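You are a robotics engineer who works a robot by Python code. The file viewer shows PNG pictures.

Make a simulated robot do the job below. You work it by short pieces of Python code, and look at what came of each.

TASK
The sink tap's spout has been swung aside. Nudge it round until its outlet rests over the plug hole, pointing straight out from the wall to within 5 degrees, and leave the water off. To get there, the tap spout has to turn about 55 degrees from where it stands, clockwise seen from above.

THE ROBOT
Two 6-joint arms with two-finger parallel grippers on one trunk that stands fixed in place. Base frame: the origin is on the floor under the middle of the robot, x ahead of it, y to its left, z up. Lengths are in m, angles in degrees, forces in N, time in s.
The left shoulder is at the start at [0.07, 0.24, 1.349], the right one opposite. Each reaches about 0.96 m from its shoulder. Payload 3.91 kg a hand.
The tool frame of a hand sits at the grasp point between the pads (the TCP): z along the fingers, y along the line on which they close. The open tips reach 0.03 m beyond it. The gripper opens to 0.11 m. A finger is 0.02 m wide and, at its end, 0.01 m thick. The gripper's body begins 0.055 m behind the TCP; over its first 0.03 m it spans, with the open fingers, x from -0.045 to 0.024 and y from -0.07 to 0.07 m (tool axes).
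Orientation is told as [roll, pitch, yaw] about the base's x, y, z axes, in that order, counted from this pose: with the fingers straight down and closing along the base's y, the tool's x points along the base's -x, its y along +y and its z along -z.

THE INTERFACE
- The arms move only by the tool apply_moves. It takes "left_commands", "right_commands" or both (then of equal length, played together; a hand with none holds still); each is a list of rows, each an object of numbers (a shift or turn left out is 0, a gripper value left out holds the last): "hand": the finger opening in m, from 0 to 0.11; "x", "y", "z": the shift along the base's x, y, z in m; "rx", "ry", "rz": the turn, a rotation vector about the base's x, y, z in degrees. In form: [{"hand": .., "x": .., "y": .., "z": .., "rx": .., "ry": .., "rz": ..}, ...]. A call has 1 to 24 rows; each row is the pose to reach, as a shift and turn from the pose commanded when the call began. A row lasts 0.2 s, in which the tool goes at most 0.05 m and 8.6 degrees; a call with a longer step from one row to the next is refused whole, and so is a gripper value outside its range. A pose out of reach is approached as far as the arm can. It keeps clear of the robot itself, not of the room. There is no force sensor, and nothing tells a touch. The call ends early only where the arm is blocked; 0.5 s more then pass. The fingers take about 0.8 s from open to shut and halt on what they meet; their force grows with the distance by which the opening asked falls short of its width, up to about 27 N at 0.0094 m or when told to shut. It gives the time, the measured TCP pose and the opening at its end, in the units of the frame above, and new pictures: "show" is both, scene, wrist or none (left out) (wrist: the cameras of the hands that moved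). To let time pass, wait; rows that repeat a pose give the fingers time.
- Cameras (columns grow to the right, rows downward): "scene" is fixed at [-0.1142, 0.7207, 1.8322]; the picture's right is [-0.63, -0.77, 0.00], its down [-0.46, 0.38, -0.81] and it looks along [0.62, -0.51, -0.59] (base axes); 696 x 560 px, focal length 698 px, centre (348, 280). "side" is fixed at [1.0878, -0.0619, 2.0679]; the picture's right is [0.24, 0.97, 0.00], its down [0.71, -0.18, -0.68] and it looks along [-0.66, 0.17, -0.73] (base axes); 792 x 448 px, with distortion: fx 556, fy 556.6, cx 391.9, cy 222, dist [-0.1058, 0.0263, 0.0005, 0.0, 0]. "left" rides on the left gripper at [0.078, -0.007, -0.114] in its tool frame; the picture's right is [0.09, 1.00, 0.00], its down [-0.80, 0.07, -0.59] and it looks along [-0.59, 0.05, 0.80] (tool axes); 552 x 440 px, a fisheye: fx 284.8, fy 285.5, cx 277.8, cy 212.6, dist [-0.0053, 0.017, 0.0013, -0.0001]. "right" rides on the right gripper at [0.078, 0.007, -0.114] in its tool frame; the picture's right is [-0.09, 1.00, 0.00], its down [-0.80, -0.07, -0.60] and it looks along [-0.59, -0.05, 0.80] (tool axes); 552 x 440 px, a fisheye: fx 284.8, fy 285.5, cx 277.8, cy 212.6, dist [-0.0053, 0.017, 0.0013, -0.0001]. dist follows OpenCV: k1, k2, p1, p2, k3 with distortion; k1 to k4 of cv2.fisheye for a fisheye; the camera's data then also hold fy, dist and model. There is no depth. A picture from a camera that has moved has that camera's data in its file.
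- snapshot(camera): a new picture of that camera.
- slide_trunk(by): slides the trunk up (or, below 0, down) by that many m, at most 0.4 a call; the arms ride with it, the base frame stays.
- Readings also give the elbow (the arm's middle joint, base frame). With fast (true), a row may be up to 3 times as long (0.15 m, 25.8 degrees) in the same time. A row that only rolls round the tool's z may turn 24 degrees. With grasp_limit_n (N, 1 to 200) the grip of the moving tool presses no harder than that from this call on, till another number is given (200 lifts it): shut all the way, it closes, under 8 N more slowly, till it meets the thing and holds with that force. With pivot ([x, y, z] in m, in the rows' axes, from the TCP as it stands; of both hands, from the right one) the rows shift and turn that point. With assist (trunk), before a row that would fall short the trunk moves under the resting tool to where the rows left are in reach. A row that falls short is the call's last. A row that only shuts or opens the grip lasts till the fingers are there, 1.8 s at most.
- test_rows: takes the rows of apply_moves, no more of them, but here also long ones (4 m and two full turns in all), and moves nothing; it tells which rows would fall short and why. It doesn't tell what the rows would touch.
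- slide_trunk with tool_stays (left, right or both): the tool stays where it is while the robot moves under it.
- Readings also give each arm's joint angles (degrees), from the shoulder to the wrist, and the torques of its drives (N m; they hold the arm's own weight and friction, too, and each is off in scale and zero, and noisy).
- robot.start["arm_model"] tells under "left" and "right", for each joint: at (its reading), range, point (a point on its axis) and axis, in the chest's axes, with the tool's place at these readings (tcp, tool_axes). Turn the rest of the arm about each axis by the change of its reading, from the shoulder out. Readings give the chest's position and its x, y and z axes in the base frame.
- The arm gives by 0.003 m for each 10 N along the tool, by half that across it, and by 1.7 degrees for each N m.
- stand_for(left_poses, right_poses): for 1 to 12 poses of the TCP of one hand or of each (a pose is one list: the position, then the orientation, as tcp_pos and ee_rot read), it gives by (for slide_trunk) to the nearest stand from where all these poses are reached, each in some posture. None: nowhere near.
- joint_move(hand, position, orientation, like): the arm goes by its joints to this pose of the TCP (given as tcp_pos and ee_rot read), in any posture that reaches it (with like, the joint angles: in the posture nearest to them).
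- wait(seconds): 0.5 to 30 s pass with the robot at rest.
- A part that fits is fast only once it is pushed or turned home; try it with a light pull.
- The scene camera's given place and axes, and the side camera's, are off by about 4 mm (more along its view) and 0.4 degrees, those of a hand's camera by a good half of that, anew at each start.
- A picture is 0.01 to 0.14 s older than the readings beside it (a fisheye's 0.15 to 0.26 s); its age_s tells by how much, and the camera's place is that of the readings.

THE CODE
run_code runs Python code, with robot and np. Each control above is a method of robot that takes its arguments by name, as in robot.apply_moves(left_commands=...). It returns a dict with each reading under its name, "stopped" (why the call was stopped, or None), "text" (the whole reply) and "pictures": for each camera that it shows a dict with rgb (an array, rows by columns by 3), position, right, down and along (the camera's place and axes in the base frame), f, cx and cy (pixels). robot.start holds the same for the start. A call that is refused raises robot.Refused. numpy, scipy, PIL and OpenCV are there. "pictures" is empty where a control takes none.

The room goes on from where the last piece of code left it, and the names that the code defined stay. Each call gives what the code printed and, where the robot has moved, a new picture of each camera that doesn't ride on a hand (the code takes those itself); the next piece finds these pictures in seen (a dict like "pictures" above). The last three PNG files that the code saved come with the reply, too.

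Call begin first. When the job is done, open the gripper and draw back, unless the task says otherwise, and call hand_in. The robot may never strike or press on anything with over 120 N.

Request:
begin()

```text
The code runs in /workdir/runs/start0.
clock: 0.0
left_tcp_pos: [0.2771, 0.4184, 1.4647]
left_ee_rot: [0.0, 0.0, 0.0]
left_opening: 0.1099
left_joint angles: [31.6, 131.1, 0.0, 122.2, -40.4, 98.3, -156.1]
left_joint torques: [1.35, 12.01, 1.0, -6.13, 0.07, -0.03, 0.07]
left_elbow: [-0.0531, 0.5477, 1.5897]
right_tcp_pos: [0.4501, -0.3775, 1.2946]
right_ee_rot: [0.1, 0.1, 0.0]
right_opening: 0.1103
right_joint angles: [-11.4, 146.6, 0.0, 119.3, -41.2, 55.0, -160.8]
right_joint torques: [11.75, 11.97, -0.72, -5.29, -0.25, -0.14, -0.14]
right_elbow: [0.156, -0.4702, 1.6801]
trunk travel left (down, up): [-0.844, 0.096]
chest position: [0.0013, 0.0007, 1.3485]
chest axes: [[1.0, 0.0, -0.0014], [0.0, 1.0, -0.0003], [0.0014, 0.0003, 1.0]]
at 0 s; pictures: scene, side
```

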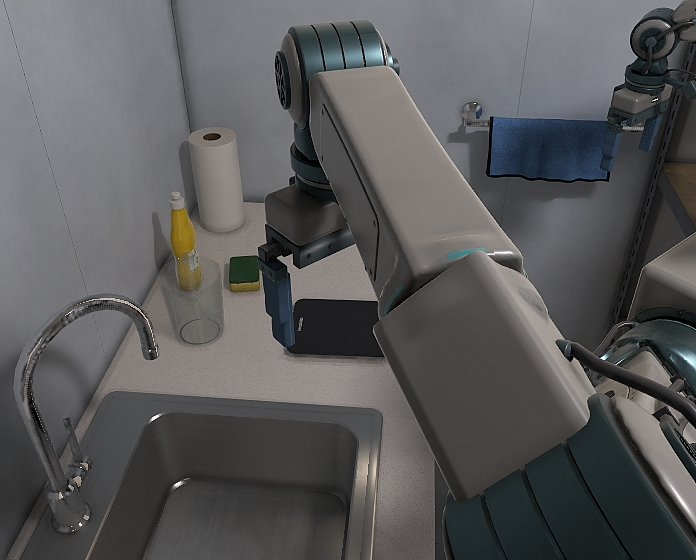

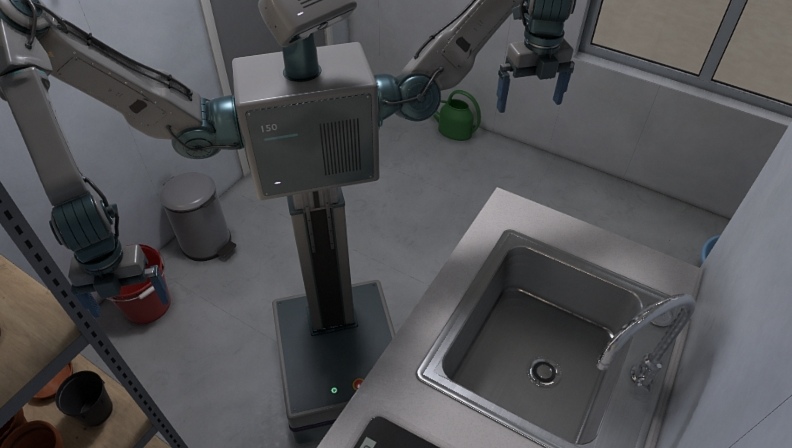

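```python
from PIL import Image
import cv2, json
s=robot.start
print(s.keys())
for k,v in s['pictures'].items():
    print(k,{a:b for a,b in v.items() if a!='rgb'})
print(s['arm_model'])
L=robot.snapshot(camera='left'); R=robot.snapshot(camera='right')
print(L['text'])
for k,v in L['pictures'].items():
    print(k,{a:b for a,b in v.items() if a!='rgb'})
def crop(p,x0,y0,x1,y1,sc,name):
    im=Image.fromarray(p['rgb']).crop((x0,y0,x1,y1)).resize((int((x1-x0)*sc),int((y1-y0)*sc)),Image.BICUBIC)
    im.save(name)
crop(s['pictures']['scene'],0,270,260,560,3.5,'a.png')
crop(s['pictures']['side'],480,240,760,448,4,'b.png')
crop(L['pictures']['left'],0,0,552,440,2,'c.png')
```

```text
dict_keys(['stopped', 'text', 'clock', 'left_tcp_pos', 'left_ee_rot', 'left_opening', 'left_joint angles', 'left_joint torques', 'left_elbow', 'right_tcp_pos', 'right_ee_rot', 'right_opening', 'right_joint angles', 'right_joint torques', 'right_elbow', 'trunk travel left (down, up)', 'chest position', 'chest axes', 'pictures', 'arm_model'])
scene {'position': array([-0.1142,  0.7207,  1.8322]), 'right': array([-0.6343, -0.7731,  0.    ]), 'down': array([-0.4578,  0.3756, -0.8058]), 'along': array([ 0.623 , -0.5111, -0.5922]), 'f': 698.5, 'cx': 348.0, 'cy': 280.0, 'age_s': 0.095}
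right {'position': array([ 0.3736, -0.3711,  1.4099]), 'right': array([ 0.0873,  0.9961, -0.0014]), 'down': array([ 0.8012, -0.0694,  0.5944]), 'along': array([ 0.5921, -0.0531, -0.8042]), 'f': 284.8, 'cx': 277.8, 'cy': 212.6, 'fy': 285.5, 'dist': array([-0.0053,  0.017 ,  0.0013, -0.0001]), 'model': 'fisheye', 'age_s': 0.181}
left {'position': array([0.1997, 0.4115, 1.5793]), 'right': array([-0.0878,  0.9961, -0.0011]), 'down': array([0.8023, 0.0714, 0.5927]), 'along': array([ 0.5904,  0.0512, -0.8055]), 'f': 284.8, 'cx': 277.8, 'cy': 212.6, 'fy': 285.5, 'dist': array([-0.0053,  0.017 ,  0.0013, -0.0001]), 'model': 'fisheye', 'age_s': 0.206}
side {'position': array([ 1.0878, -0.0619,  2.0679]), 'right': array([0.2437, 0.9699, 0.    ]), 'down': array([ 0.7111, -0.1787, -0.68  ]), 'along': array([-0.6595,  0.1657, -0.7332]), 'f': 556.0, 'cx': 391.9, 'cy': 222.0, 'fy': 556.6, 'dist': array([-0.1058,  0.0263,  0.0005,  0.    ,  0.    ]), 'model': 'radial', 'age_s': 0.088}
{'left': {'at': [31.59, 131.1, 0.0, 122.23, -40.42, 98.31, -156.05], 'range': [[-66.0, 170.0], [-23.0, 147.0], [0.0, 0.0], [2.0, 144.0], [-164.0, 164.0], [-115.0, 115.0], [-172.0, 172.0]], 'point': [[0.0681, 0.1654, 0.0008], [0.0681, 0.2396, 0.0009], [0.0256, 0.3323, 0.0697], [-0.0564, 0.5485, 0.2408], [0.0509, 0.5149, 0.2727], [0.2722, 0.4166, 0.3084], [0.2723, 0.4166, 0.2534]], 'axis': [[0.0, -1.0, -0.0003], [0.851, -0.0002, 0.5251], [0.0, 0.0, 0.0], [0.3957, 0.6576, -0.6411], [-0.904, 0.4019, -0.1457], [0.4061, 0.9138, 0.0005], [-0.0014, 0.0, 1.0]], 'slides': [False, False, False, False, False, False, False], 'tcp': [0.2725, 0.4166, 0.1184], 'tool_axes': [[-1.0, 0.0003, -0.0014], [0.0003, 1.0, 0.0], [0.0014, 0.0, -1.0]]}, 'right': {'at': [-11.4, 146.59, 0.0, 119.28, -41.17, 55.04, -160.83], 'range': [[-66.0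, 170.0], [-23.0, 147.0], [0.0, 0.0], [2.0, 144.0], [-164.0, 164.0], [-115.0, 115.0], [-172.0, 172.0]], 'point': [[0.0681, -0.1662, 0.0007], [0.0681, -0.2404, 0.0007], [0.0882, -0.3081, 0.1014], [0.1549, -0.4662, 0.3323], [0.2566, -0.4448, 0.2789], [0.4464, -0.3788, 0.139], [0.4465, -0.3788, 0.084]], 'axis': [[0.0, -1.0, -0.0003], [-0.9805, -0.0001, 0.1963], [0.0, 0.0, 0.0], [0.1081, 0.8346, 0.5401], [0.7752, 0.2694, -0.5714], [-0.3284, 0.9445, -0.0002], [0.0019, 0.0005, -1.0]], 'slides': [False, False, False, False, False, False, False], 'tcp': [0.4467, -0.3787, -0.051], 'tool_axes': [[-1.0, -0.0001, -0.0019], [-0.0001, 1.0, 0.0005], [0.0019, 0.0005, -1.0]]}}
taken
left {'position': array([0.1997, 0.4115, 1.5793]), 'right': array([-0.0878,  0.9961, -0.0011]), 'down': array([0.8023, 0.0714, 0.5927]), 'along': array([ 0.5904,  0.0512, -0.8055]), 'f': 284.8, 'cx': 277.8, 'cy': 212.6, 'fy': 285.5, 'dist': array([-0.0053,  0.017 ,  0.0013, -0.0001]), 'model': 'fisheye', 'age_s': 0.206}
at 0 s; pictures: a.png, b.png, c.png
```

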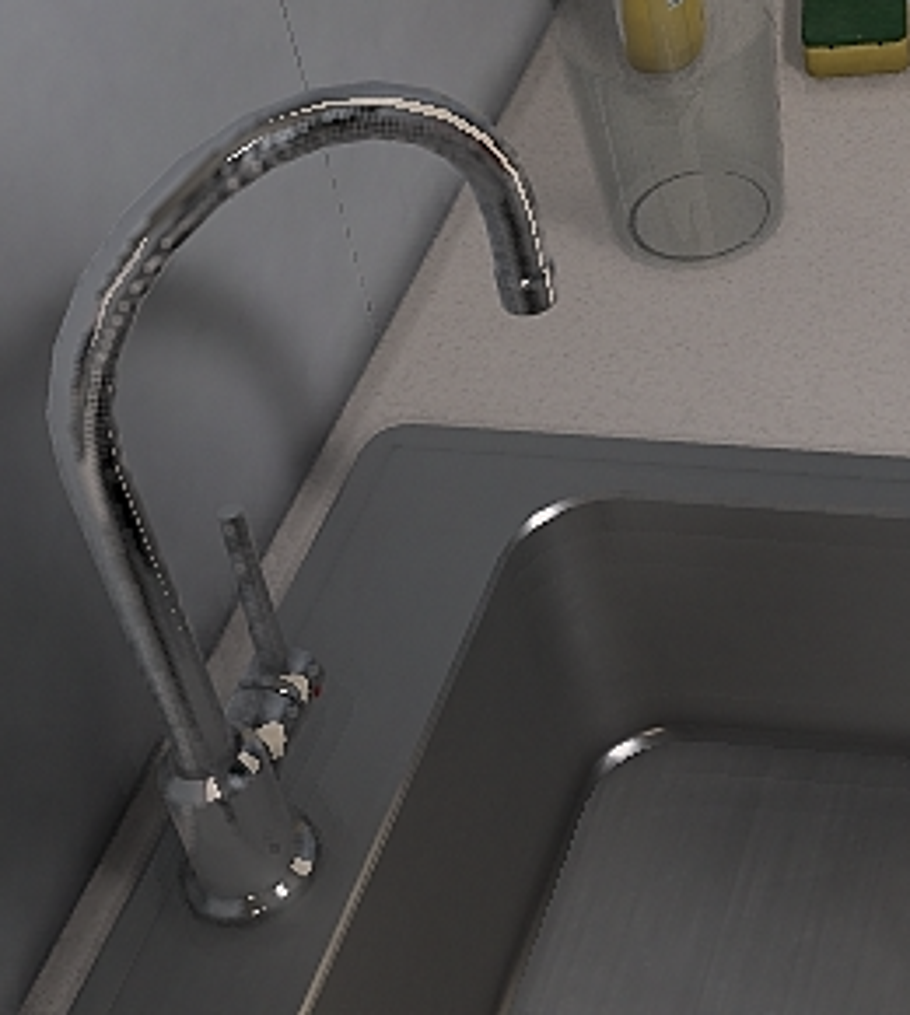

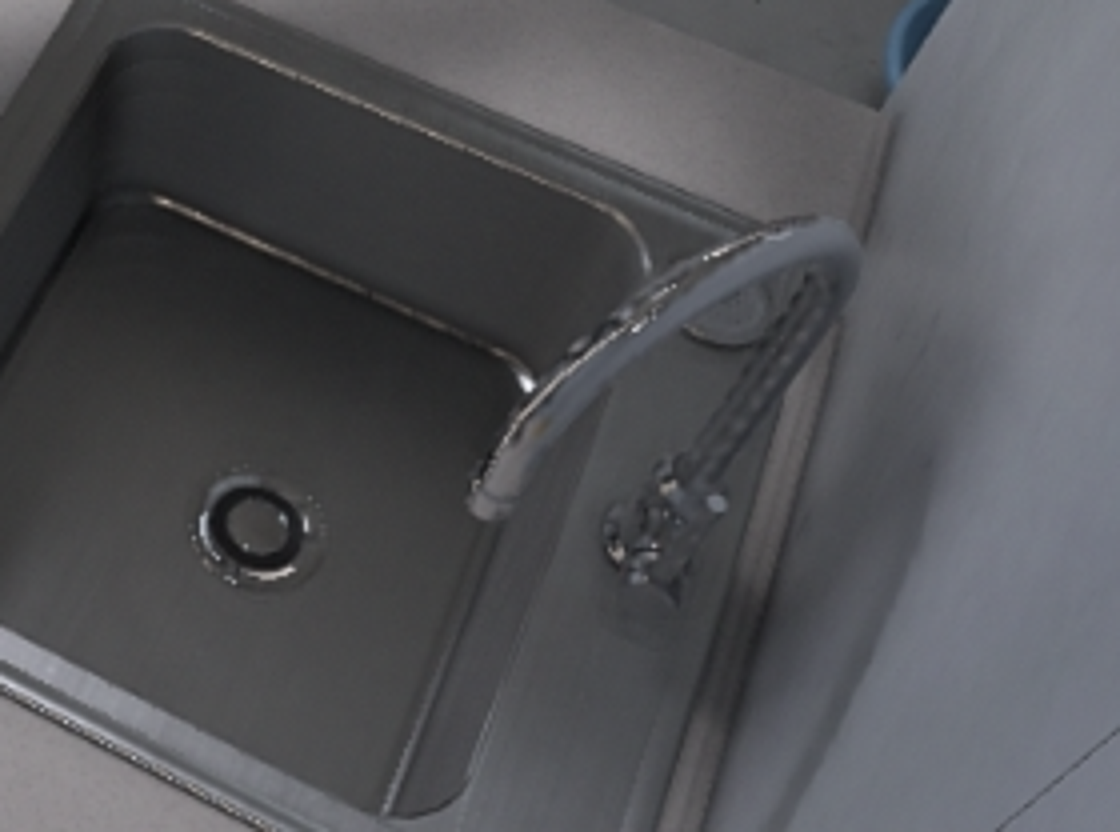

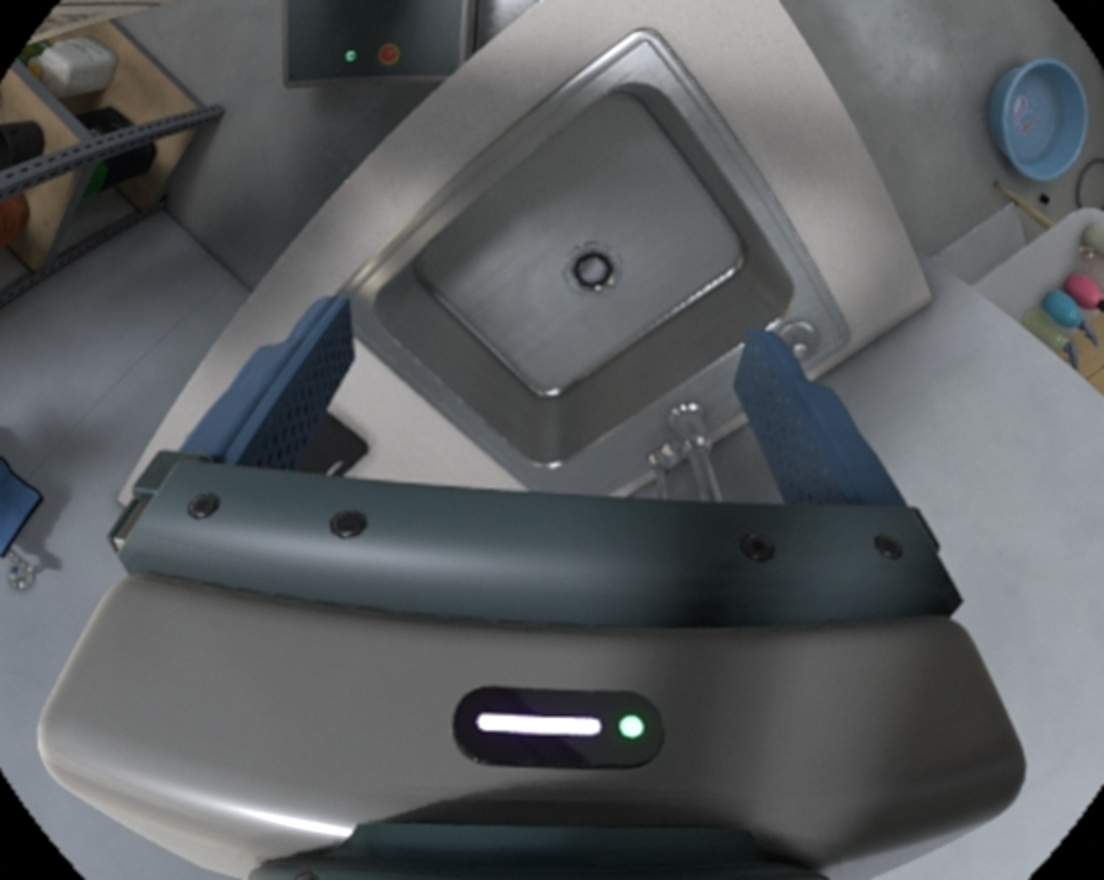

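```python
def ray(p,u,v):
    fx=p['f']; fy=p.get('fy',fx)
    K=np.array([[fx,0,p['cx']],[0,fy,p['cy']],[0,0,1.]])
    pt=np.array([[[u,v]]],float)
    m=p.get('model')
    if m=='fisheye': n=cv2.fisheye.undistortPoints(pt,K,np.array(p['dist'],float))[0,0]
    elif m=='radial': n=cv2.undistortPoints(pt,K,np.array(p['dist'],float))[0,0]
    else: n=np.array([(u-p['cx'])/fx,(v-p['cy'])/fy])
    d=n[0]*np.array(p['right'])+n[1]*np.array(p['down'])+np.array(p['along'])
    return np.array(p['position'],float),d/np.linalg.norm(d)
def proj(p,X):
    X=np.atleast_2d(np.array(X,float))-np.array(p['position'])
    c=np.stack([X@p['right'],X@p['down'],X@p['along']],1)
    fx=p['f']; fy=p.get('fy',fx)
    K=np.array([[fx,0,p['cx']],[0,fy,p['cy']],[0,0,1.]])
    m=p.get('model')
    if m=='fisheye':
        r=np.hypot(c[:,0],c[:,1]); th=np.arctan2(r,c[:,2]); k=p['dist']
        td=th*(1+k[0]*th**2+k[1]*th**4+k[2]*th**6+k[3]*th**8)
        return np.stack([fx*td*c[:,0]/r+p['cx'],fy*td*c[:,1]/r+p['cy']],1)
    if m=='radial': return cv2.projectPoints(c[None],np.zeros(3),np.zeros(3),K,np.array(p['dist'],float))[0][:,0]
    return np.stack([fx*c[:,0]/c[:,2]+p['cx'],fy*c[:,1]/c[:,2]+p['cy']],1)
def tri(obs):
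    A=np.zeros((3,3));b=np.zeros(3);rs=[]
    for p,u,v in obs:
        o,d=ray(p,u,v);M=np.eye(3)-np.outer(d,d);A+=M;b+=M@o;rs.append((o,M))
    X=np.linalg.solve(A,b)
    return X.round(4),[round(float(np.linalg.norm(M@(X-o))),4) for o,M in rs]
def onz(p,u,v,z):
    o,d=ray(p,u,v);return o+d*(z-o[2])/d[2]
sc=s['pictures']['scene'];sd=s['pictures']['side'];l0=L['pictures']['left']
A=lambda u,v:(sc,u/3.5-.5,270+v/3.5-.5)
B=lambda u,v:(sd,480+u/4-.5,240+v/4-.5)
C=lambda u,v:(l0,u/2-.5,v/2-.5)
print('outlet',tri([A(528,300),B(488,503)]))
print('base',tri([A(250,868),B(645,540),C(686,417)]))
print('lever top',tri([A(231,515),B(716,503)]))
print('drain',tri([B(257,527),C(593,269)]))
print('sink corner near right',tri([(sc,381,410),(sd,418,376)]))
print('counter corner',tri([(sd,497,187)]*1+[(sd,497,187.1)]) if 0 else '')
print('counter back left',tri([B(882,110),C(930,298)]))
print('sink front left',tri([(sd,508,230),C(648,30)]))
```

```text
outlet (array([0.6891, 0.4539, 1.1093]), [0.0018, 0.0018])
base (array([0.6536, 0.6403, 0.9111]), [0.0028, 0.0009, 0.0021])
lever top (array([0.7007, 0.5943, 1.0609]), [0.0028, 0.0028])
drain (array([0.5099, 0.4963, 0.7367]), [0.0014, 0.0014])
sink corner near right (array([0.5195, 0.1348, 0.9114]), [0.0076, 0.0076])
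counter corner 
counter back left (array([0.412 , 0.9747, 0.9094]), [0.0006, 0.0006])
sink front left (array([0.1492, 0.5099, 0.9033]), [0.0029, 0.0029])
at 0 s; pictures: none, as the robot has not moved
```

```python
zc=0.908
def edge(pts,z=zc):
    P=np.array([onz(*p,z) for p in pts]); d=P[-1]-P[0]
    print(P.round(3).tolist(), round(np.degrees(np.arctan2(d[1],d[0])),2))
edge([(sd,497,187),(sd,320,447)])
edge([(sd,497,187),B(882,110)])
edge([C(540,2),C(120,495)])
edge([C(780,2),C(930,298)])
edge([C(930,298),C(625,494)])
edge([B(882,112),B(705,832)])
edge([(sc,113,391),(sc,372,408)])
edge([(sc,382,416),(sc,373,559)])
edge([(sc,104,398),(sc,19,559)])
base=np.array([0.6536,0.6403,0.]);out=np.array([0.6891,0.4539,0])
u=(out-base)/np.linalg.norm(out-base);n=np.array([-u[1],u[0],0])
def onpl(p,a,b):
    o,d=ray(p,a,b);t=((base-o)@n)/(d@n);X=o+t*d;return ((X-base)@u).round(3),X[2].round(3)
for q in [(205,765),(150,640),(95,500),(80,400),(110,285),(180,195),(270,130),(370,110),(450,130),(505,190),(525,270),(528,305)]:
    print(q,onpl(*A(*q)))
for q in [(690,470),(780,360),(835,280),(820,235),(740,262),(640,320),(560,390),(510,455),(488,503)]:
    print(q,onpl(*B(*q)))
print(robot.stand_for(left_poses=[[0.70,0.46,1.15,0,0,0],[0.53,0.49,1.15,0,0,-55]]))
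```

```text
[[-0.018, 0.545, 0.908], [0.631, -0.103, 0.908]] -44.92
[[-0.018, 0.545, 0.908], [0.411, 0.975, 0.908]] 45.05
[[0.13, 0.387, 0.908], [0.948, -0.433, 0.908]] -45.03
[[0.083, 0.652, 0.908], [0.413, 0.977, 0.908]] 44.64
[[0.413, 0.977, 0.908], [0.817, 0.576, 0.908]] -44.67
[[0.413, 0.974, 0.908], [0.816, 0.586, 0.908]] -43.95
[[0.866, 0.475, 0.908], [0.532, 0.135, 0.908]] -134.45
[[0.506, 0.134, 0.908], [0.308, 0.328, 0.908]] 135.7
[[0.859, 0.495, 0.908], [0.633, 0.724, 0.908]] 134.75
(205, 765) (np.float64(-0.0), np.float64(0.98))
(150, 640) (np.float64(-0.002), np.float64(1.061))
(95, 500) (np.float64(-0.002), np.float64(1.142))
(80, 400) (np.float64(0.005), np.float64(1.189))
(110, 285) (np.float64(0.029), np.float64(1.229))
(180, 195) (np.float64(0.063), np.float64(1.25))
(270, 130) (np.float64(0.103), np.float64(1.257))
(370, 110) (np.float64(0.143), np.float64(1.242))
(450, 130) (np.float64(0.175), np.float64(1.213))
(505, 190) (np.float64(0.193), np.float64(1.17))
(525, 270) (np.float64(0.194), np.float64(1.124))
(528, 305) (np.float64(0.191), np.float64(1.105))
(690, 470) (np.float64(0.003), np.float64(0.994))
(780, 360) (np.float64(-0.012), np.float64(1.096))
(835, 280) (np.float64(-0.012), np.float64(1.17))
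(820, 235) (np.float64(0.034), np.float64(1.237))
(740, 262) (np.float64(0.093), np.float64(1.252))
(640, 320) (np.float64(0.148), np.float64(1.242))
(560, 390) (np.float64(0.181), np.float64(1.206))
(510, 455) (np.float64(0.191), np.float64(1.156))
(488, 503) (np.float64(0.186), np.float64(1.106))
{'stopped': None, 'text': 'by: None', 'by': None, 'pictures': {}}
at 0 s; pictures: scene, side
```

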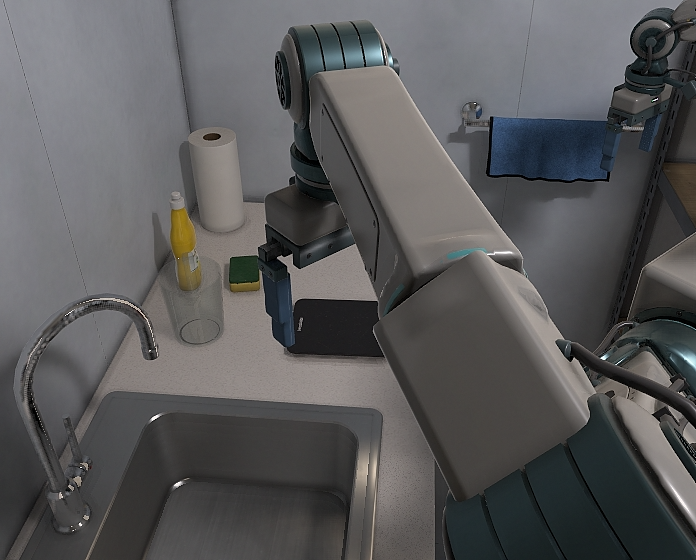

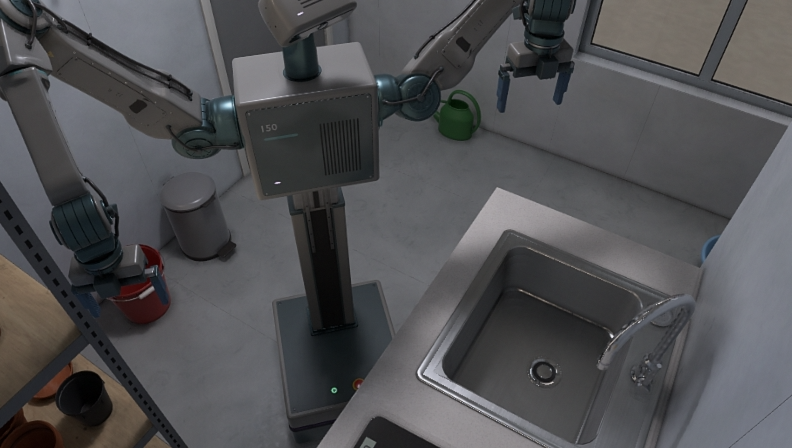

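```python
from scipy.spatial.transform import Rotation as Ro
def pose(a,r,z,pitch,t=0.,dy=0.):
    ar=np.radians(a);u=np.array([np.cos(ar),np.sin(ar),0]);n=np.array([-u[1],u[0],0])
    p=base+r*u+t*n;p[2]=z
    return list(p.round(4))+[0,pitch,a+180+dy]
for pitch in (0,-20,-35,-45,-60,-90):
    print(pitch,robot.stand_for(left_poses=[[float(x) for x in pose(a,0.185,1.19,pitch)] for a in (-75,-95,-115,-138)])['text'])
def Rm(e): return Ro.from_euler('xyz',e,degrees=True)
cur=s
def row(P,cur):
    d=np.array(P[:3])-np.array(cur['left_tcp_pos']); rv=(Rm(P[3:])*Rm(cur['left_ee_rot']).inv()).as_rotvec(degrees=True)
    return dict(zip(['x','y','z','rx','ry','rz'],[float(x) for x in list(d)+list(rv)]))
for pitch in (-20,-35,-45,-60):
    Ps=[[0.40,0.33,1.42,0,pitch/2,45],pose(-79,0.29,1.32,pitch),pose(-79,0.185,1.19,pitch)]+[pose(a,0.185,1.19,pitch) for a in (-95,-115,-138)]
    print(pitch,robot.test_rows(left_commands=[row(P,cur) for P in Ps])['text'])
```

```text
0 by: None
-20 by: None
-35 by: None
-45 by: None
-60 by: 0.0
-90 by: -0.1
-20 left hand would fall short: row 1, 2, 3, 4, 5 (row 1: joint 2 at its end (1 is at the shoulder); short by 0.078 m and 23.0 degrees; another posture of the arm reaches the last pose; with assist the robot looks for a place from which the rows are in reach)
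-35 left hand would fall short: row 1, 2, 3, 4, 5 (row 1: joint 2 at its end (1 is at the shoulder); short by 0.079 m and 24.0 degrees; another posture of the arm reaches the last pose; with assist the robot looks for a place from which the rows are in reach)
-45 left hand would fall short: row 1, 2, 3, 4, 5, 6 (row 1: joint 2 at its end (1 is at the shoulder); short by 0.083 m and 26.0 degrees; another posture of the arm reaches the last pose; with assist the robot looks for a place from which the rows are in reach)
-60 left hand would fall short: row 1, 2, 3, 4, 5, 6 (row 1: joint 2 at its end (1 is at the shoulder); short by 0.084 m and 29.0 degrees; another posture of the arm reaches the last pose; with assist the robot looks for a place from which the rows are in reach)
at 0 s; pictures: scene, side
```

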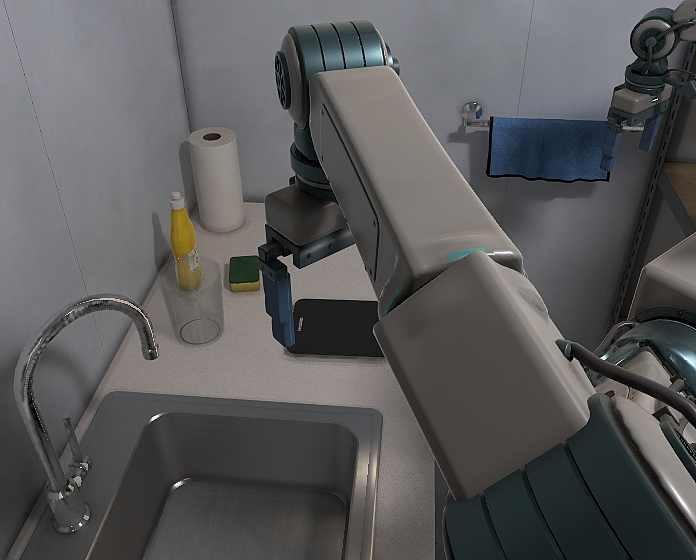

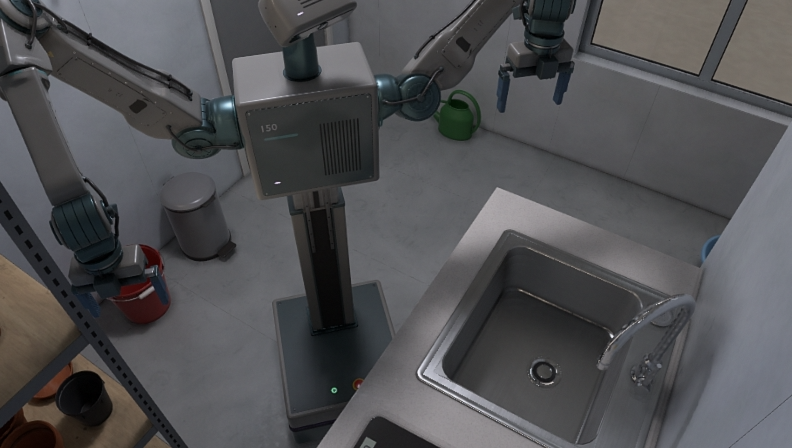

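```python
from scipy.optimize import least_squares
AM=s['arm_model']
chest0=np.array(s['chest position']);CA=np.array(s['chest axes']).T
def fk(side,q,dz=0.):
    m=AM[side];T=np.eye(4);pts=[]
    for i in range(7):
        p=np.array(m['point'][i]);pts.append((T@np.append(p,1))[:3])
        ax=np.array(m['axis'][i])
        if np.linalg.norm(ax)<.5: continue
        Rr=Ro.from_rotvec(ax/np.linalg.norm(ax)*np.radians(q[i]-m['at'][i])).as_matrix()
        Ti=np.eye(4);Ti[:3,:3]=Rr;Ti[:3,3]=p-Rr@p;T=T@Ti
    p=(T@np.append(m['tcp'],1))[:3];Rt=T[:3,:3]@np.array(m['tool_axes']).T
    off=chest0+[0,0,dz]
    return CA@p+off,CA@Rt,np.array(pts)@CA.T+off
R0=np.diag([-1.,1,-1])
idx=[0,1,3,4,5,6]
def ik(side,P,q0,dz=0.):
    rg=np.array(AM[side]['range'])[idx];Rt=Rm(P[3:]).as_matrix()@R0
    def f(x):
        q=np.zeros(7);q[idx]=x;p,Rr,_=fk(side,q,dz)
        return np.r_[p-P[:3],0.2*Ro.from_matrix(Rr@Rt.T).as_rotvec()]
    r=least_squares(f,np.clip(np.array(q0)[idx],rg[:,0]+.01,rg[:,1]-.01),bounds=(rg[:,0],rg[:,1]),max_nfev=60)
    q=np.zeros(7);q[idx]=r.x;return q,np.linalg.norm(r.fun)
rng=np.random.default_rng(0)
def allik(side,P,dz=0.,n=14):
    rg=np.array(AM[side]['range']);out=[]
    for i in range(n):
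        q,e=ik(side,P,rng.uniform(rg[:,0],rg[:,1]),dz)
        if e<1e-3 and not any(np.abs(q-o).max()<2 for o in out): out.append(q)
    return out
print(fk('left',s['left_joint angles']))
for P in [pose(-75,.185,1.19,-60),pose(-138,.185,1.19,-60),[0.72,0.46,1.22,0,0,0],[0.53,0.52,1.22,0,0,0],[0.72,0.46,1.19,0,-45,30]]:
    print(P)
    for q in allik('left',P): print('   ',q.round(0),fk('left',q)[2][3].round(2))
```

```text
(array([0.27403553, 0.4173472 , 1.4665697 ]), array([[-1.00000147e+00,  8.87404639e-04,  5.38201600e-04],
       [ 8.86503525e-04,  9.99999298e-01, -8.93166934e-04],
       [-5.38993822e-04, -8.93109376e-04, -1.00000146e+00]]), array([[ 0.06940112,  0.16610024,  1.34915504],
       [ 0.06940125,  0.24030027,  1.34923278],
       [ 0.02698555,  0.33302091,  1.41805707],
       [-0.05480478,  0.54927224,  1.58919274],
       [ 0.05253467,  0.51572445,  1.62101522],
       [ 0.27389927,  0.4175169 ,  1.65657   ],
       [ 0.27395187,  0.41746778,  1.6015699 ]]))
[np.float64(0.7015), np.float64(0.4616), np.float64(1.19), 0, -60, 105.0]
    [  56.    6.    0.   62.  -63. -113.   70.] [0.42 0.28 1.14]
    [  56.    6.    0.   62.  117.  113. -110.] [0.42 0.28 1.14]
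[np.float64(0.5161), np.float64(0.5165), np.float64(1.19), 0, -60, 42.0]
    [  8.  57.   0. 129.  10. -94.  61.] [0.12 0.58 1.13]
    [ -30.  123.    0.  129. -154.   69.  -51.] [0.2  0.58 1.53]
    [-30. 123.   0. 129.  26. -69. 129.] [0.2  0.58 1.53]
[0.72, 0.46, 1.22, 0, 0, 0]
[0.53, 0.52, 1.22, 0, 0, 0]
    [-28. 134.   0.  97. 131. -58.   6.] [0.22 0.54 1.59]
[0.72, 0.46, 1.19, 0, -45, 30]
    [ 42.  22.   0.  94.   1. -95.  22.] [0.34 0.39 1.08]
at 0 s; pictures: none, as the robot has not moved
```

```python
print('glass',onz(sc,199,329,zc).round(3),'bottle',onz(sc,190,284,zc).round(3),'towel',onz(sc,222,222,zc).round(3),'sponge',onz(sc,245,280,zc).round(3))
def ori(heading,down,camup=True):
    # fingers along heading, 'down' degrees under level; hand camera above
    Rr=Rm([0,-(90-down),heading])
    if camup: Rr=Rr*Ro.from_rotvec([0,0,np.pi])
    return [float(x) for x in Rr.as_euler('xyz',degrees=True)]
def P_(a,r,z,h,down,t=0.):
    return [float(x) for x in pose(a,r,z,0,t)[:3]]+ori(h,down)
for dz in (0,0.07):
  for down in (10,25):
    print('dz',dz,'down',down)
    q=np.array([40,20,0,100,-20,-70,-120.])
    for P in [[0.48,0.30,1.33]+ori(50,down),P_(-79,.30,1.17,75,down),P_(-77,.19,1.145,80,down),P_(-105,.19,1.145,65,down),P_(-137,.19,1.145,45,down),P_(-135,.29,1.16,45,down)]:
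        q,e=ik('left',P,q,dz);pts=fk('left',q,dz)[2]
        print('   ',np.round(P,2),q.round(0),round(e,4),pts[3].round(2),pts[5].round(2))
```

```text
glass [0.92  0.265 0.908] bottle [1.069 0.203 0.908] towel [1.25  0.012 0.908] sponge [1.004 0.101 0.908]
dz 0 down 10
    [   0.48    0.3     1.33   -0.     80.   -130.  ] [  27.  -23.    0.  138.  -64.  -74. -172.] 0.0396 [0.26 0.08 1.02] [0.38 0.18 1.35]
    [   0.71    0.35    1.17   -0.     80.   -105.  ] [  39.   -9.    0.   80.  -83.  -83. -121.] 0.0 [0.34 0.18 1.05] [0.66 0.17 1.2 ]
    [   0.7     0.46    1.14   -0.     80.   -100.  ] [  37.    4.    0.   79.  -73.  -85. -118.] 0.0 [0.33 0.27 1.04] [0.66 0.27 1.18]
    [   0.6     0.46    1.14   -0.     80.   -115.  ] [  20.    8.    0.  107.  -59.  -79. -131.] 0.0 [0.23 0.3  0.98] [0.53 0.29 1.18]
    [   0.51    0.51    1.14   -0.     80.   -135.  ] [  -2.   41.    0.  127.  -26.  -77. -118.] 0.0 [0.08 0.51 1.04] [0.38 0.38 1.18]
    [   0.45    0.44    1.16   -0.     80.   -135.  ] [  -6.   26.    0.  141.  -36.  -82. -132.] 0.0 [0.05 0.42 0.98] [0.32 0.3  1.19]
dz 0 down 25
    [   0.48    0.3     1.33    0.     65.   -130.  ] [  36.  -23.    0.  135.  -67.  -94. -172.] 0.0455 [0.31 0.08 1.06] [0.39 0.17 1.39]
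    [   0.71    0.35    1.17    0.     65.   -105.  ] [  42.   -7.    0.   82.  -68.  -94. -127.] 0.0 [0.36 0.19 1.06] [0.67 0.18 1.25]
    [   0.7     0.46    1.14    0.     65.   -100.  ] [  41.    5.    0.   81.  -58.  -94. -123.] 0.0 [0.35 0.28 1.05] [0.67 0.29 1.23]
    [   0.6     0.46    1.14   -0.     65.   -115.  ] [  25.   11.    0.  109.  -45.  -94. -137.] 0.0 [0.26 0.32 0.99] [0.53 0.3  1.23]
    [   0.51    0.51    1.14   -0.     65.   -135.  ] [   3.   47.    0.  128.   -6.  -89. -121.] 0.0 [0.1  0.54 1.07] [0.39 0.39 1.23]
    [   0.45    0.44    1.16   -0.     65.   -135.  ] [   1.   32.    0.  143.  -18. -101. -133.] 0.0 [0.1  0.46 1.  ] [0.33 0.31 1.24]
dz 0.07 down 10
    [   0.48    0.3     1.33   -0.     80.   -130.  ] [  16.  -23.    0.  140.  -59.  -70. -172.] 0.0243 [0.19 0.08 1.06] [0.36 0.18 1.36]
    [   0.71    0.35    1.17   -0.     80.   -105.  ] [  35.   -8.    0.   75.  -83.  -82. -112.] 0.0 [0.32 0.18 1.1 ] [0.66 0.17 1.2 ]
    [   0.7     0.46    1.14   -0.     80.   -100.  ] [  34.    3.    0.   73.  -74.  -83. -109.] 0.0 [0.31 0.26 1.09] [0.66 0.27 1.18]
    [   0.6     0.46    1.14   -0.     80.   -115.  ] [  15.    8.    0.  102.  -62.  -74. -122.] 0.0 [0.2  0.29 1.03] [0.53 0.29 1.18]
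    [   0.51    0.51    1.14   -0.     80.   -135.  ] [  -7.   34.    0.  121.  -34.  -68. -114.] 0.0 [0.05 0.47 1.08] [0.38 0.38 1.18]
    [   0.45    0.44    1.16   -0.     80.   -135.  ] [ -13.   21.    0.  134.  -43.  -70. -124.] 0.0 [-0.    0.39  1.04] [0.32 0.3  1.19]
dz 0.07 down 25
    [   0.48    0.3     1.33    0.     65.   -130.  ] [  24.  -23.    0.  138.  -62.  -89. -172.] 0.0229 [0.24 0.08 1.08] [0.38 0.18 1.4 ]
    [   0.71    0.35    1.17    0.     65.   -105.  ] [  38.   -7.    0.   78.  -68.  -90. -119.] 0.0 [0.33 0.19 1.11] [0.67 0.18 1.25]
    [   0.7     0.46    1.14    0.     65.   -100.  ] [  36.    5.    0.   77.  -58.  -90. -116.] 0.0 [0.33 0.28 1.1 ] [0.67 0.29 1.23]
    [   0.6     0.46    1.14   -0.     65.   -115.  ] [  19.   10.    0.  104.  -46.  -87. -129.] 0.0 [0.22 0.31 1.04] [0.53 0.3  1.23]
    [   0.51    0.51    1.14   -0.     65.   -135.  ] [  -3.   40.    0.  123.  -14.  -80. -120.] 0.0 [0.07 0.5  1.1 ] [0.39 0.39 1.23]
    [   0.45    0.44    1.16   -0.     65.   -135.  ] [  -8.   27.    0.  137.  -25.  -88. -129.] 0.0 [0.04 0.43 1.06] [0.33 0.31 1.24]
at 0 s; pictures: none, as the robot has not moved
```

```python
crop(R['pictures']['right'],0,0,552,440,2,'c.png')
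print('shelf post',tri([(sc,663,185),(sd,75,330)]))
dz=0.08
q0=np.array(s['left_joint angles'])
for P in [[0.52,0.42,1.40]+ori(40,35),[0.50,0.42,1.38]+ori(30,30),[0.55,0.40,1.35]+ori(45,30)]:
    print(P)
    for q in allik('left',P,dz):
        print('  ',q.round(0))
        if q[1]<90:
            for t in np.linspace(0,1,6):
                p,Rr,pts=fk('left',q0+(q-q0)*t,dz);print('        ',p.round(2),pts[3].round(2),pts[5].round(2))
```

```text
shelf post (array([ 0.4216, -0.5091,  1.1848]), [0.0043, 0.0043])
[0.52, 0.42, 1.4, -1.2722218725854067e-14, 55.000000000000014, -140.0]
[0.5, 0.42, 1.38, 0.0, 60.00000000000001, -150.0]
   [-14. 139.   0. 140.  38. -59. -52.]
   [ -14.  139.    0.  140. -142.   59.  128.]
[0.55, 0.4, 1.35, -1.2722218725854067e-14, 60.00000000000001, -135.0]
   [  34.   13.    0.  130.  -28. -112. -161.]
         [0.27 0.42 1.55] [-0.05  0.55  1.67] [0.27 0.42 1.74]
         [0.4  0.33 1.55] [0.02 0.63 1.54] [0.31 0.46 1.66]
         [0.47 0.32 1.64] [0.11 0.65 1.4 ] [0.36 0.46 1.58]
         [0.51 0.41 1.67] [0.2  0.6  1.27] [0.4  0.42 1.52]
         [0.55 0.48 1.54] [0.27 0.48 1.17] [0.42 0.36 1.47]
         [0.55 0.4  1.35] [0.31 0.33 1.11] [0.43 0.28 1.45]
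   [ 34.  13.   0. 130. 152. 112.  19.]
         [0.27 0.42 1.55] [-0.05  0.55  1.67] [0.27 0.42 1.74]
         [0.22 0.33 1.55] [0.02 0.63 1.54] [0.31 0.46 1.66]
         [0.19 0.38 1.62] [0.11 0.65 1.4 ] [0.36 0.46 1.58]
         [0.25 0.51 1.61] [0.2  0.6  1.27] [0.4  0.42 1.52]
         [0.41 0.55 1.48] [0.27 0.48 1.17] [0.42 0.36 1.47]
         [0.55 0.4  1.35] [0.31 0.33 1.11] [0.43 0.28 1.44]
at 0 s; pictures: c.png
```

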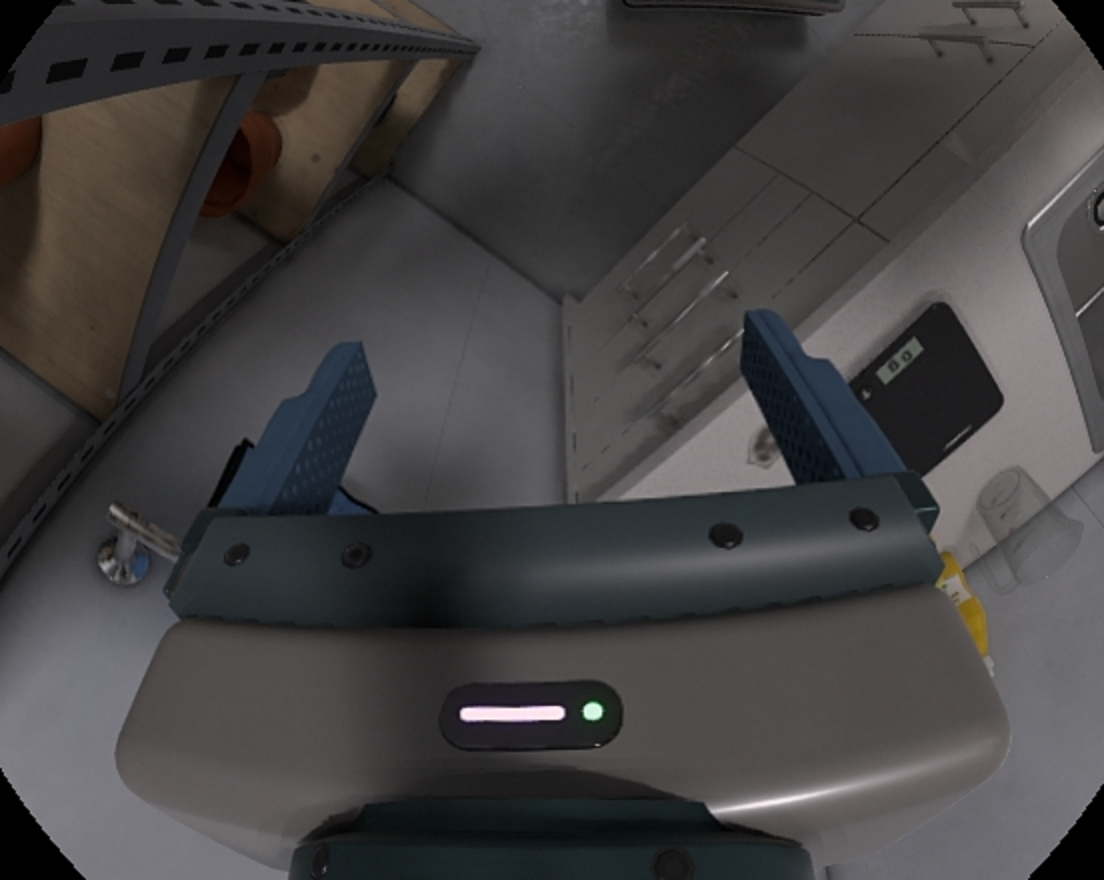

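```python
r0=R['pictures']['right']
D=lambda u,v:(r0,u/2-.5,v/2-.5)
print('foot near',onz(*D(478,48),0).round(3),'foot far',onz(*D(388,175),0).round(3))
for z in (0.8,1.0,1.2,1.4,1.6): print(z,onz(sd,0,190,z).round(3),onz(sd,182,447,z).round(3),onz(*D(20,85),z).round(3))
print(fk('right',s['right_joint angles'])[2].round(3))
crop(sd,0,0,300,448,2.5,'b.png')
```

```text
foot near [ 0.317 -0.55   0.   ] foot far [ 0.598 -0.817  0.   ]
0.8 [-0.532 -1.058  0.8  ] [ 0.517 -0.42   0.8  ] [ 0.21  -1.063  0.8  ]
1.0 [-0.276 -0.901  1.   ] [ 0.607 -0.363  1.   ] [ 0.264 -0.836  1.   ]
1.2 [-0.021 -0.744  1.2  ] [ 0.697 -0.307  1.2  ] [ 0.317 -0.609  1.2  ]
1.4 [ 0.235 -0.587  1.4  ] [ 0.787 -0.25   1.4  ] [ 0.371 -0.382  1.4  ]
1.6 [ 0.49 -0.43  1.6 ] [ 0.877 -0.194  1.6  ] [ 0.425 -0.155  1.6  ]
[[ 0.069 -0.165  1.349]
 [ 0.069 -0.24   1.349]
 [ 0.09  -0.307  1.45 ]
 [ 0.157 -0.465  1.681]
 [ 0.258 -0.444  1.627]
 [ 0.448 -0.378  1.487]
 [ 0.448 -0.378  1.432]]
at 0 s; pictures: b.png
```

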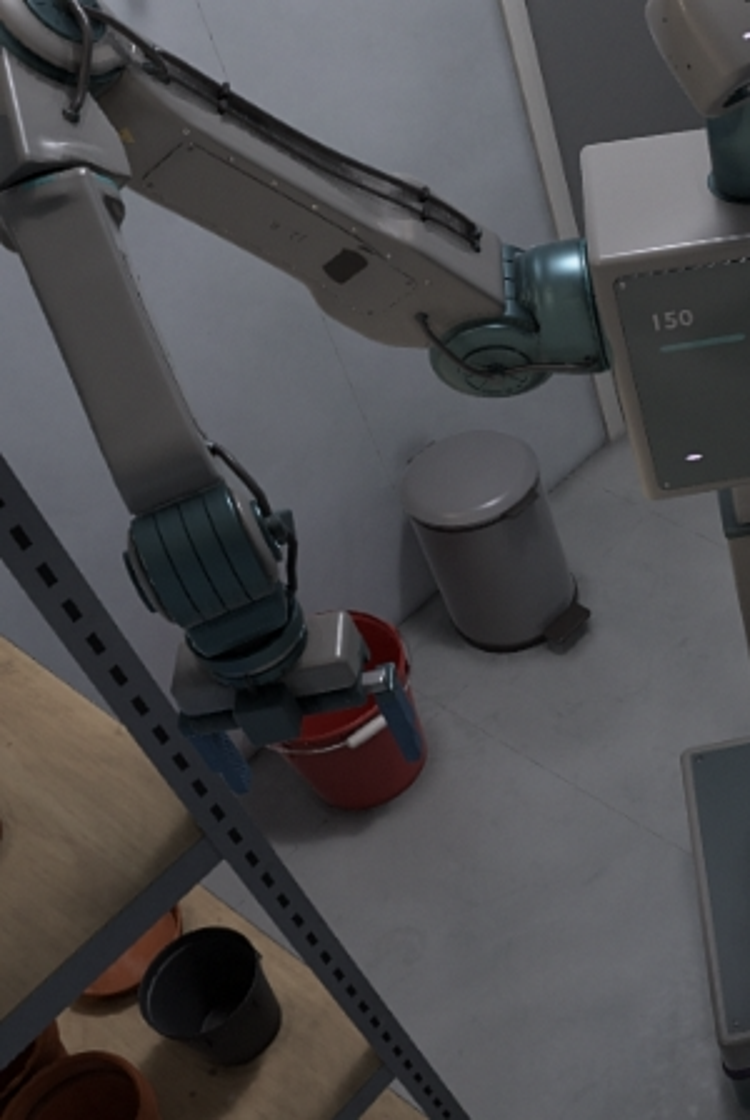

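```python
cur=robot.slide_trunk(by=0.08);print(cur['text'])
P=[0.57,0.37,1.35]+ori(42,22)
q,e=ik('left',P,[34,13,0,130,-28,-112,-161],0.08);print(q.round(0),e)
if e<1e-3:
    cur=robot.joint_move(hand='left',position=P[:3],orientation=P[3:],like=[float(x) for x in q]);print(cur['text'])
    l1=robot.snapshot(camera='left')['pictures']['left'];crop(l1,0,0,552,440,2,'c.png')
```

```text
clock: 1.6
left_tcp_pos: [0.2771, 0.4176, 1.5434]
left_ee_rot: [-0.1, 0.1, 0.0]
left_opening: 0.1099
left_joint angles: [31.5, 131.2, 0.0, 122.3, -40.3, 98.2, -156.1]
left_joint torques: [0.88, 12.31, 0.9, -6.48, 0.2, -0.05, 0.0]
left_elbow: [-0.0539, 0.5493, 1.6683]
right_tcp_pos: [0.4493, -0.3793, 1.3728]
right_ee_rot: [0.1, 0.2, 0.0]
right_opening: 0.1103
right_joint angles: [-11.6, 146.5, 0.0, 119.3, -41.3, 55.0, -160.8]
right_joint torques: [11.95, 11.94, -0.46, -6.13, -0.06, -0.04, -0.2]
right_elbow: [0.1562, -0.4686, 1.7617]
trunk travel left (down, up): [-0.924, 0.016]
chest position: [0.0028, 0.0007, 1.4276]
chest axes: [[1.0, 0.0, -0.0016], [0.0, 1.0, -0.0005], [0.0016, 0.0005, 1.0]]
[  31.    3.    0.  129.  -36.  -98. -165.] 9.88364350043487e-09
Traceback (most recent call last):
  File "code9", line 6, in <module>
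    cur=robot.joint_move(hand='left',position=P[:3],orientation=P[3:],like=[float(x) for x in q]);print(cur['text'])
Refused: it found no way there; nothing moved
at 2 s; pictures: scene, side
```

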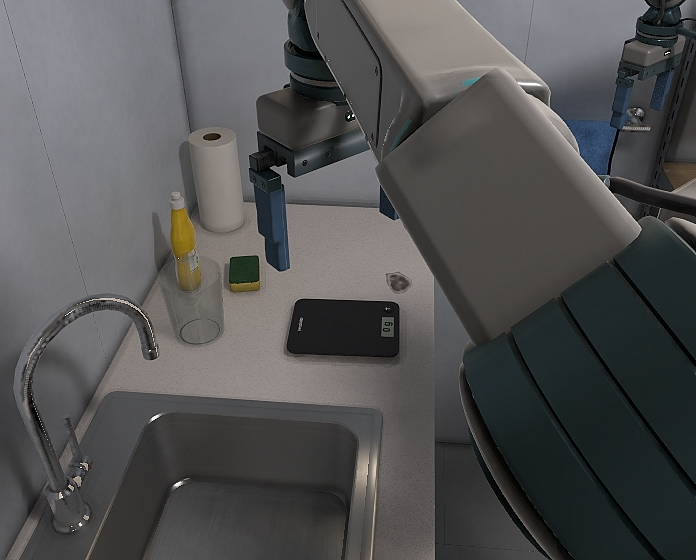

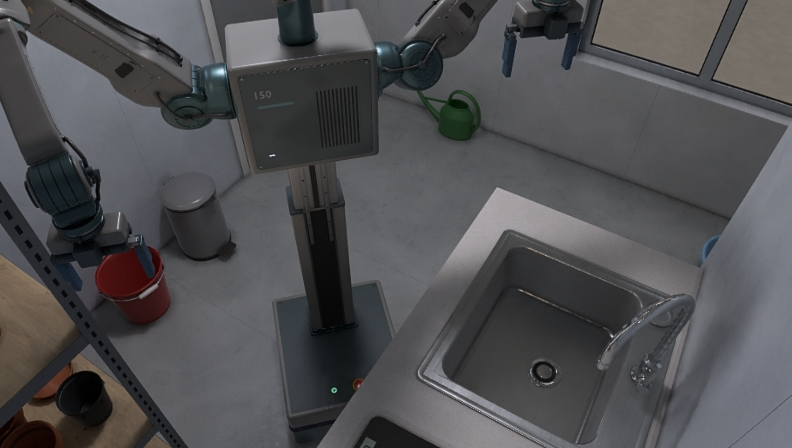

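```python
def q2P(q,dz=0.079):
    p,Rr,pts=fk('left',q,dz)
    return [float(x) for x in p]+[float(x) for x in Ro.from_matrix(Rr@R0.T).as_euler('xyz',degrees=True)]
q0=np.array(cur['left_joint angles']);q1=q.copy()
for t in np.linspace(0,1,11):
    p,Rr,pts=fk('left',q0+(q1-q0)*t,.079);print(round(t,1),p.round(2),pts[3].round(2),pts[5].round(2))
for t in (0.35,0.7,1.0):
    qq=q0+(q1-q0)*t;P=q2P(qq)
    try:
        cur=robot.joint_move(hand='left',position=P[:3],orientation=P[3:],like=[float(x) for x in qq])
        print(t,cur['stopped'],cur['left_tcp_pos'],cur['left_ee_rot'],cur['left_joint angles'],cur['left_elbow'])
        if cur['stopped']: break
    except robot.Refused as ex:
        print(t,'refused',ex);break
l1=robot.snapshot(camera='left')['pictures']['left'];crop(l1,0,0,552,440,2,'c.png')
```

```text
0.0 [0.27 0.42 1.55] [-0.05  0.55  1.67] [0.27 0.42 1.74]
0.1 [0.35 0.38 1.53] [-0.02  0.6   1.61] [0.3  0.44 1.7 ]
0.2 [0.4  0.33 1.54] [0.03 0.64 1.53] [0.32 0.46 1.65]
0.3 [0.45 0.31 1.57] [0.08 0.65 1.46] [0.34 0.46 1.61]
0.4 [0.48 0.31 1.61] [0.12 0.64 1.38] [0.37 0.46 1.57]
0.5 [0.5  0.34 1.64] [0.17 0.62 1.3 ] [0.39 0.44 1.53]
0.6 [0.52 0.38 1.64] [0.21 0.57 1.24] [0.41 0.41 1.49]
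0.7 [0.54 0.43 1.6 ] [0.25 0.51 1.18] [0.42 0.38 1.46]
0.8 [0.56 0.45 1.53] [0.27 0.44 1.13] [0.43 0.34 1.44]
0.9 [0.58 0.43 1.44] [0.29 0.35 1.1 ] [0.44 0.3  1.43]
1.0 [0.57 0.37 1.35] [0.3  0.26 1.09] [0.44 0.25 1.42]
0.35 refused it found no way there; nothing moved
at 2 s; pictures: scene, side, c.png
```

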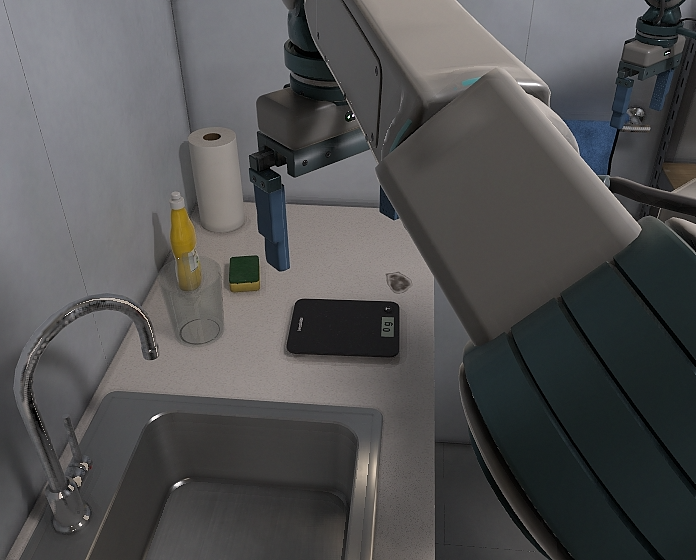

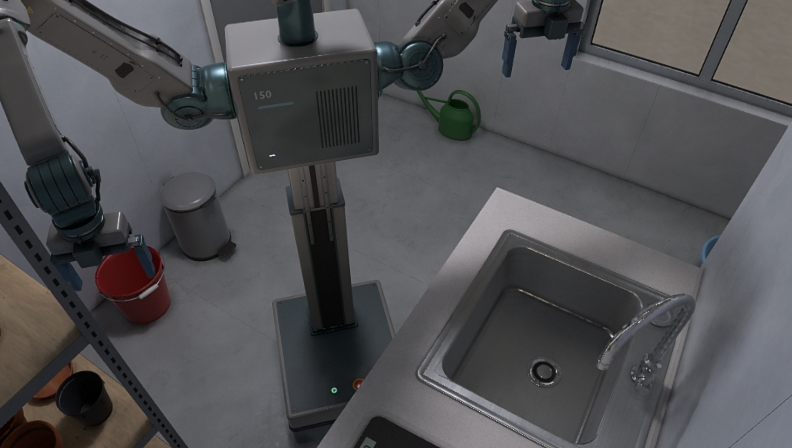

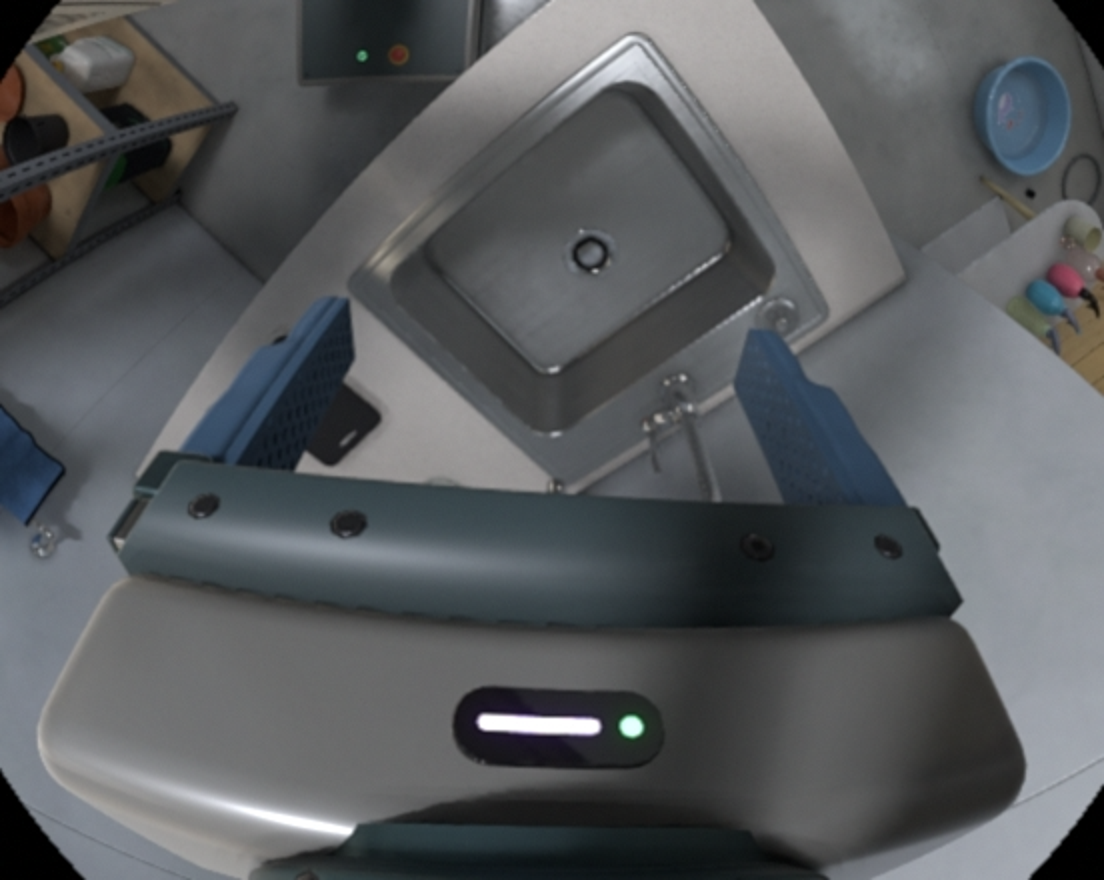

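```python
def jm(qq):
    P=q2P(qq)
    global cur
    try:
        cur=robot.joint_move(hand='left',position=P[:3],orientation=P[3:],like=[float(x) for x in qq])
        print('ok',cur['stopped'],cur['left_tcp_pos'],cur['left_ee_rot'],cur['left_joint angles'],cur['left_elbow'])
        return not cur['stopped']
    except robot.Refused as ex:
        print('refused',np.round(P,2),ex);return False
for qq in ([31,55,0,122,-40,45,-150],[31,50,0,122,-40,-30,-150],[35,60,0,115,-60,60,-150]):
    qq=np.array(qq,float)
    for t in np.linspace(0,1,5):
        p,Rr,pts=fk('left',q0+(qq-q0)*t,.079);print('   ',p.round(2),pts[3].round(2),pts[5].round(2))
    if jm(qq): break
```

```text
[0.27 0.42 1.55] [-0.05  0.55  1.67] [0.27 0.42 1.74]
    [0.34 0.38 1.51] [0.01 0.62 1.57] [0.31 0.46 1.68]
    [0.39 0.33 1.5 ] [0.08 0.65 1.46] [0.35 0.48 1.61]
    [0.44 0.29 1.51] [0.14 0.63 1.34] [0.39 0.47 1.55]
    [0.47 0.25 1.53] [0.21 0.58 1.24] [0.43 0.43 1.49]
refused [   0.47    0.25    1.53 -105.42  -18.71   17.8 ] it found no way there; nothing moved
    [0.27 0.42 1.55] [-0.05  0.55  1.67] [0.27 0.42 1.74]
    [0.39 0.36 1.54] [0.01 0.62 1.56] [0.31 0.46 1.67]
    [0.47 0.32 1.59] [0.08 0.65 1.44] [0.35 0.48 1.6 ]
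    [0.52 0.36 1.64] [0.16 0.63 1.32] [0.4  0.46 1.53]
    [0.56 0.44 1.62] [0.22 0.55 1.21] [0.44 0.42 1.47]
refused [   0.56    0.44    1.62 -147.98   25.12   65.15] it found no way there; nothing moved
    [0.27 0.42 1.55] [-0.05  0.55  1.67] [0.27 0.42 1.74]
    [0.34 0.41 1.51] [-0.    0.62  1.58] [0.3  0.46 1.69]
    [0.41 0.39 1.5 ] [0.06 0.65 1.47] [0.34 0.49 1.64]
    [0.47 0.35 1.49] [0.13 0.64 1.37] [0.39 0.5  1.58]
    [0.52 0.31 1.49] [0.2  0.6  1.27] [0.44 0.48 1.52]
ok None [0.5185, 0.3093, 1.4937] [-81.2, -31.7, 20.5] [-6.2, 118.8, 0.0, 115.6, -147.2, -41.6, -50.6] [0.1097, 0.6002, 1.6227]
at 6 s; pictures: scene, side
```

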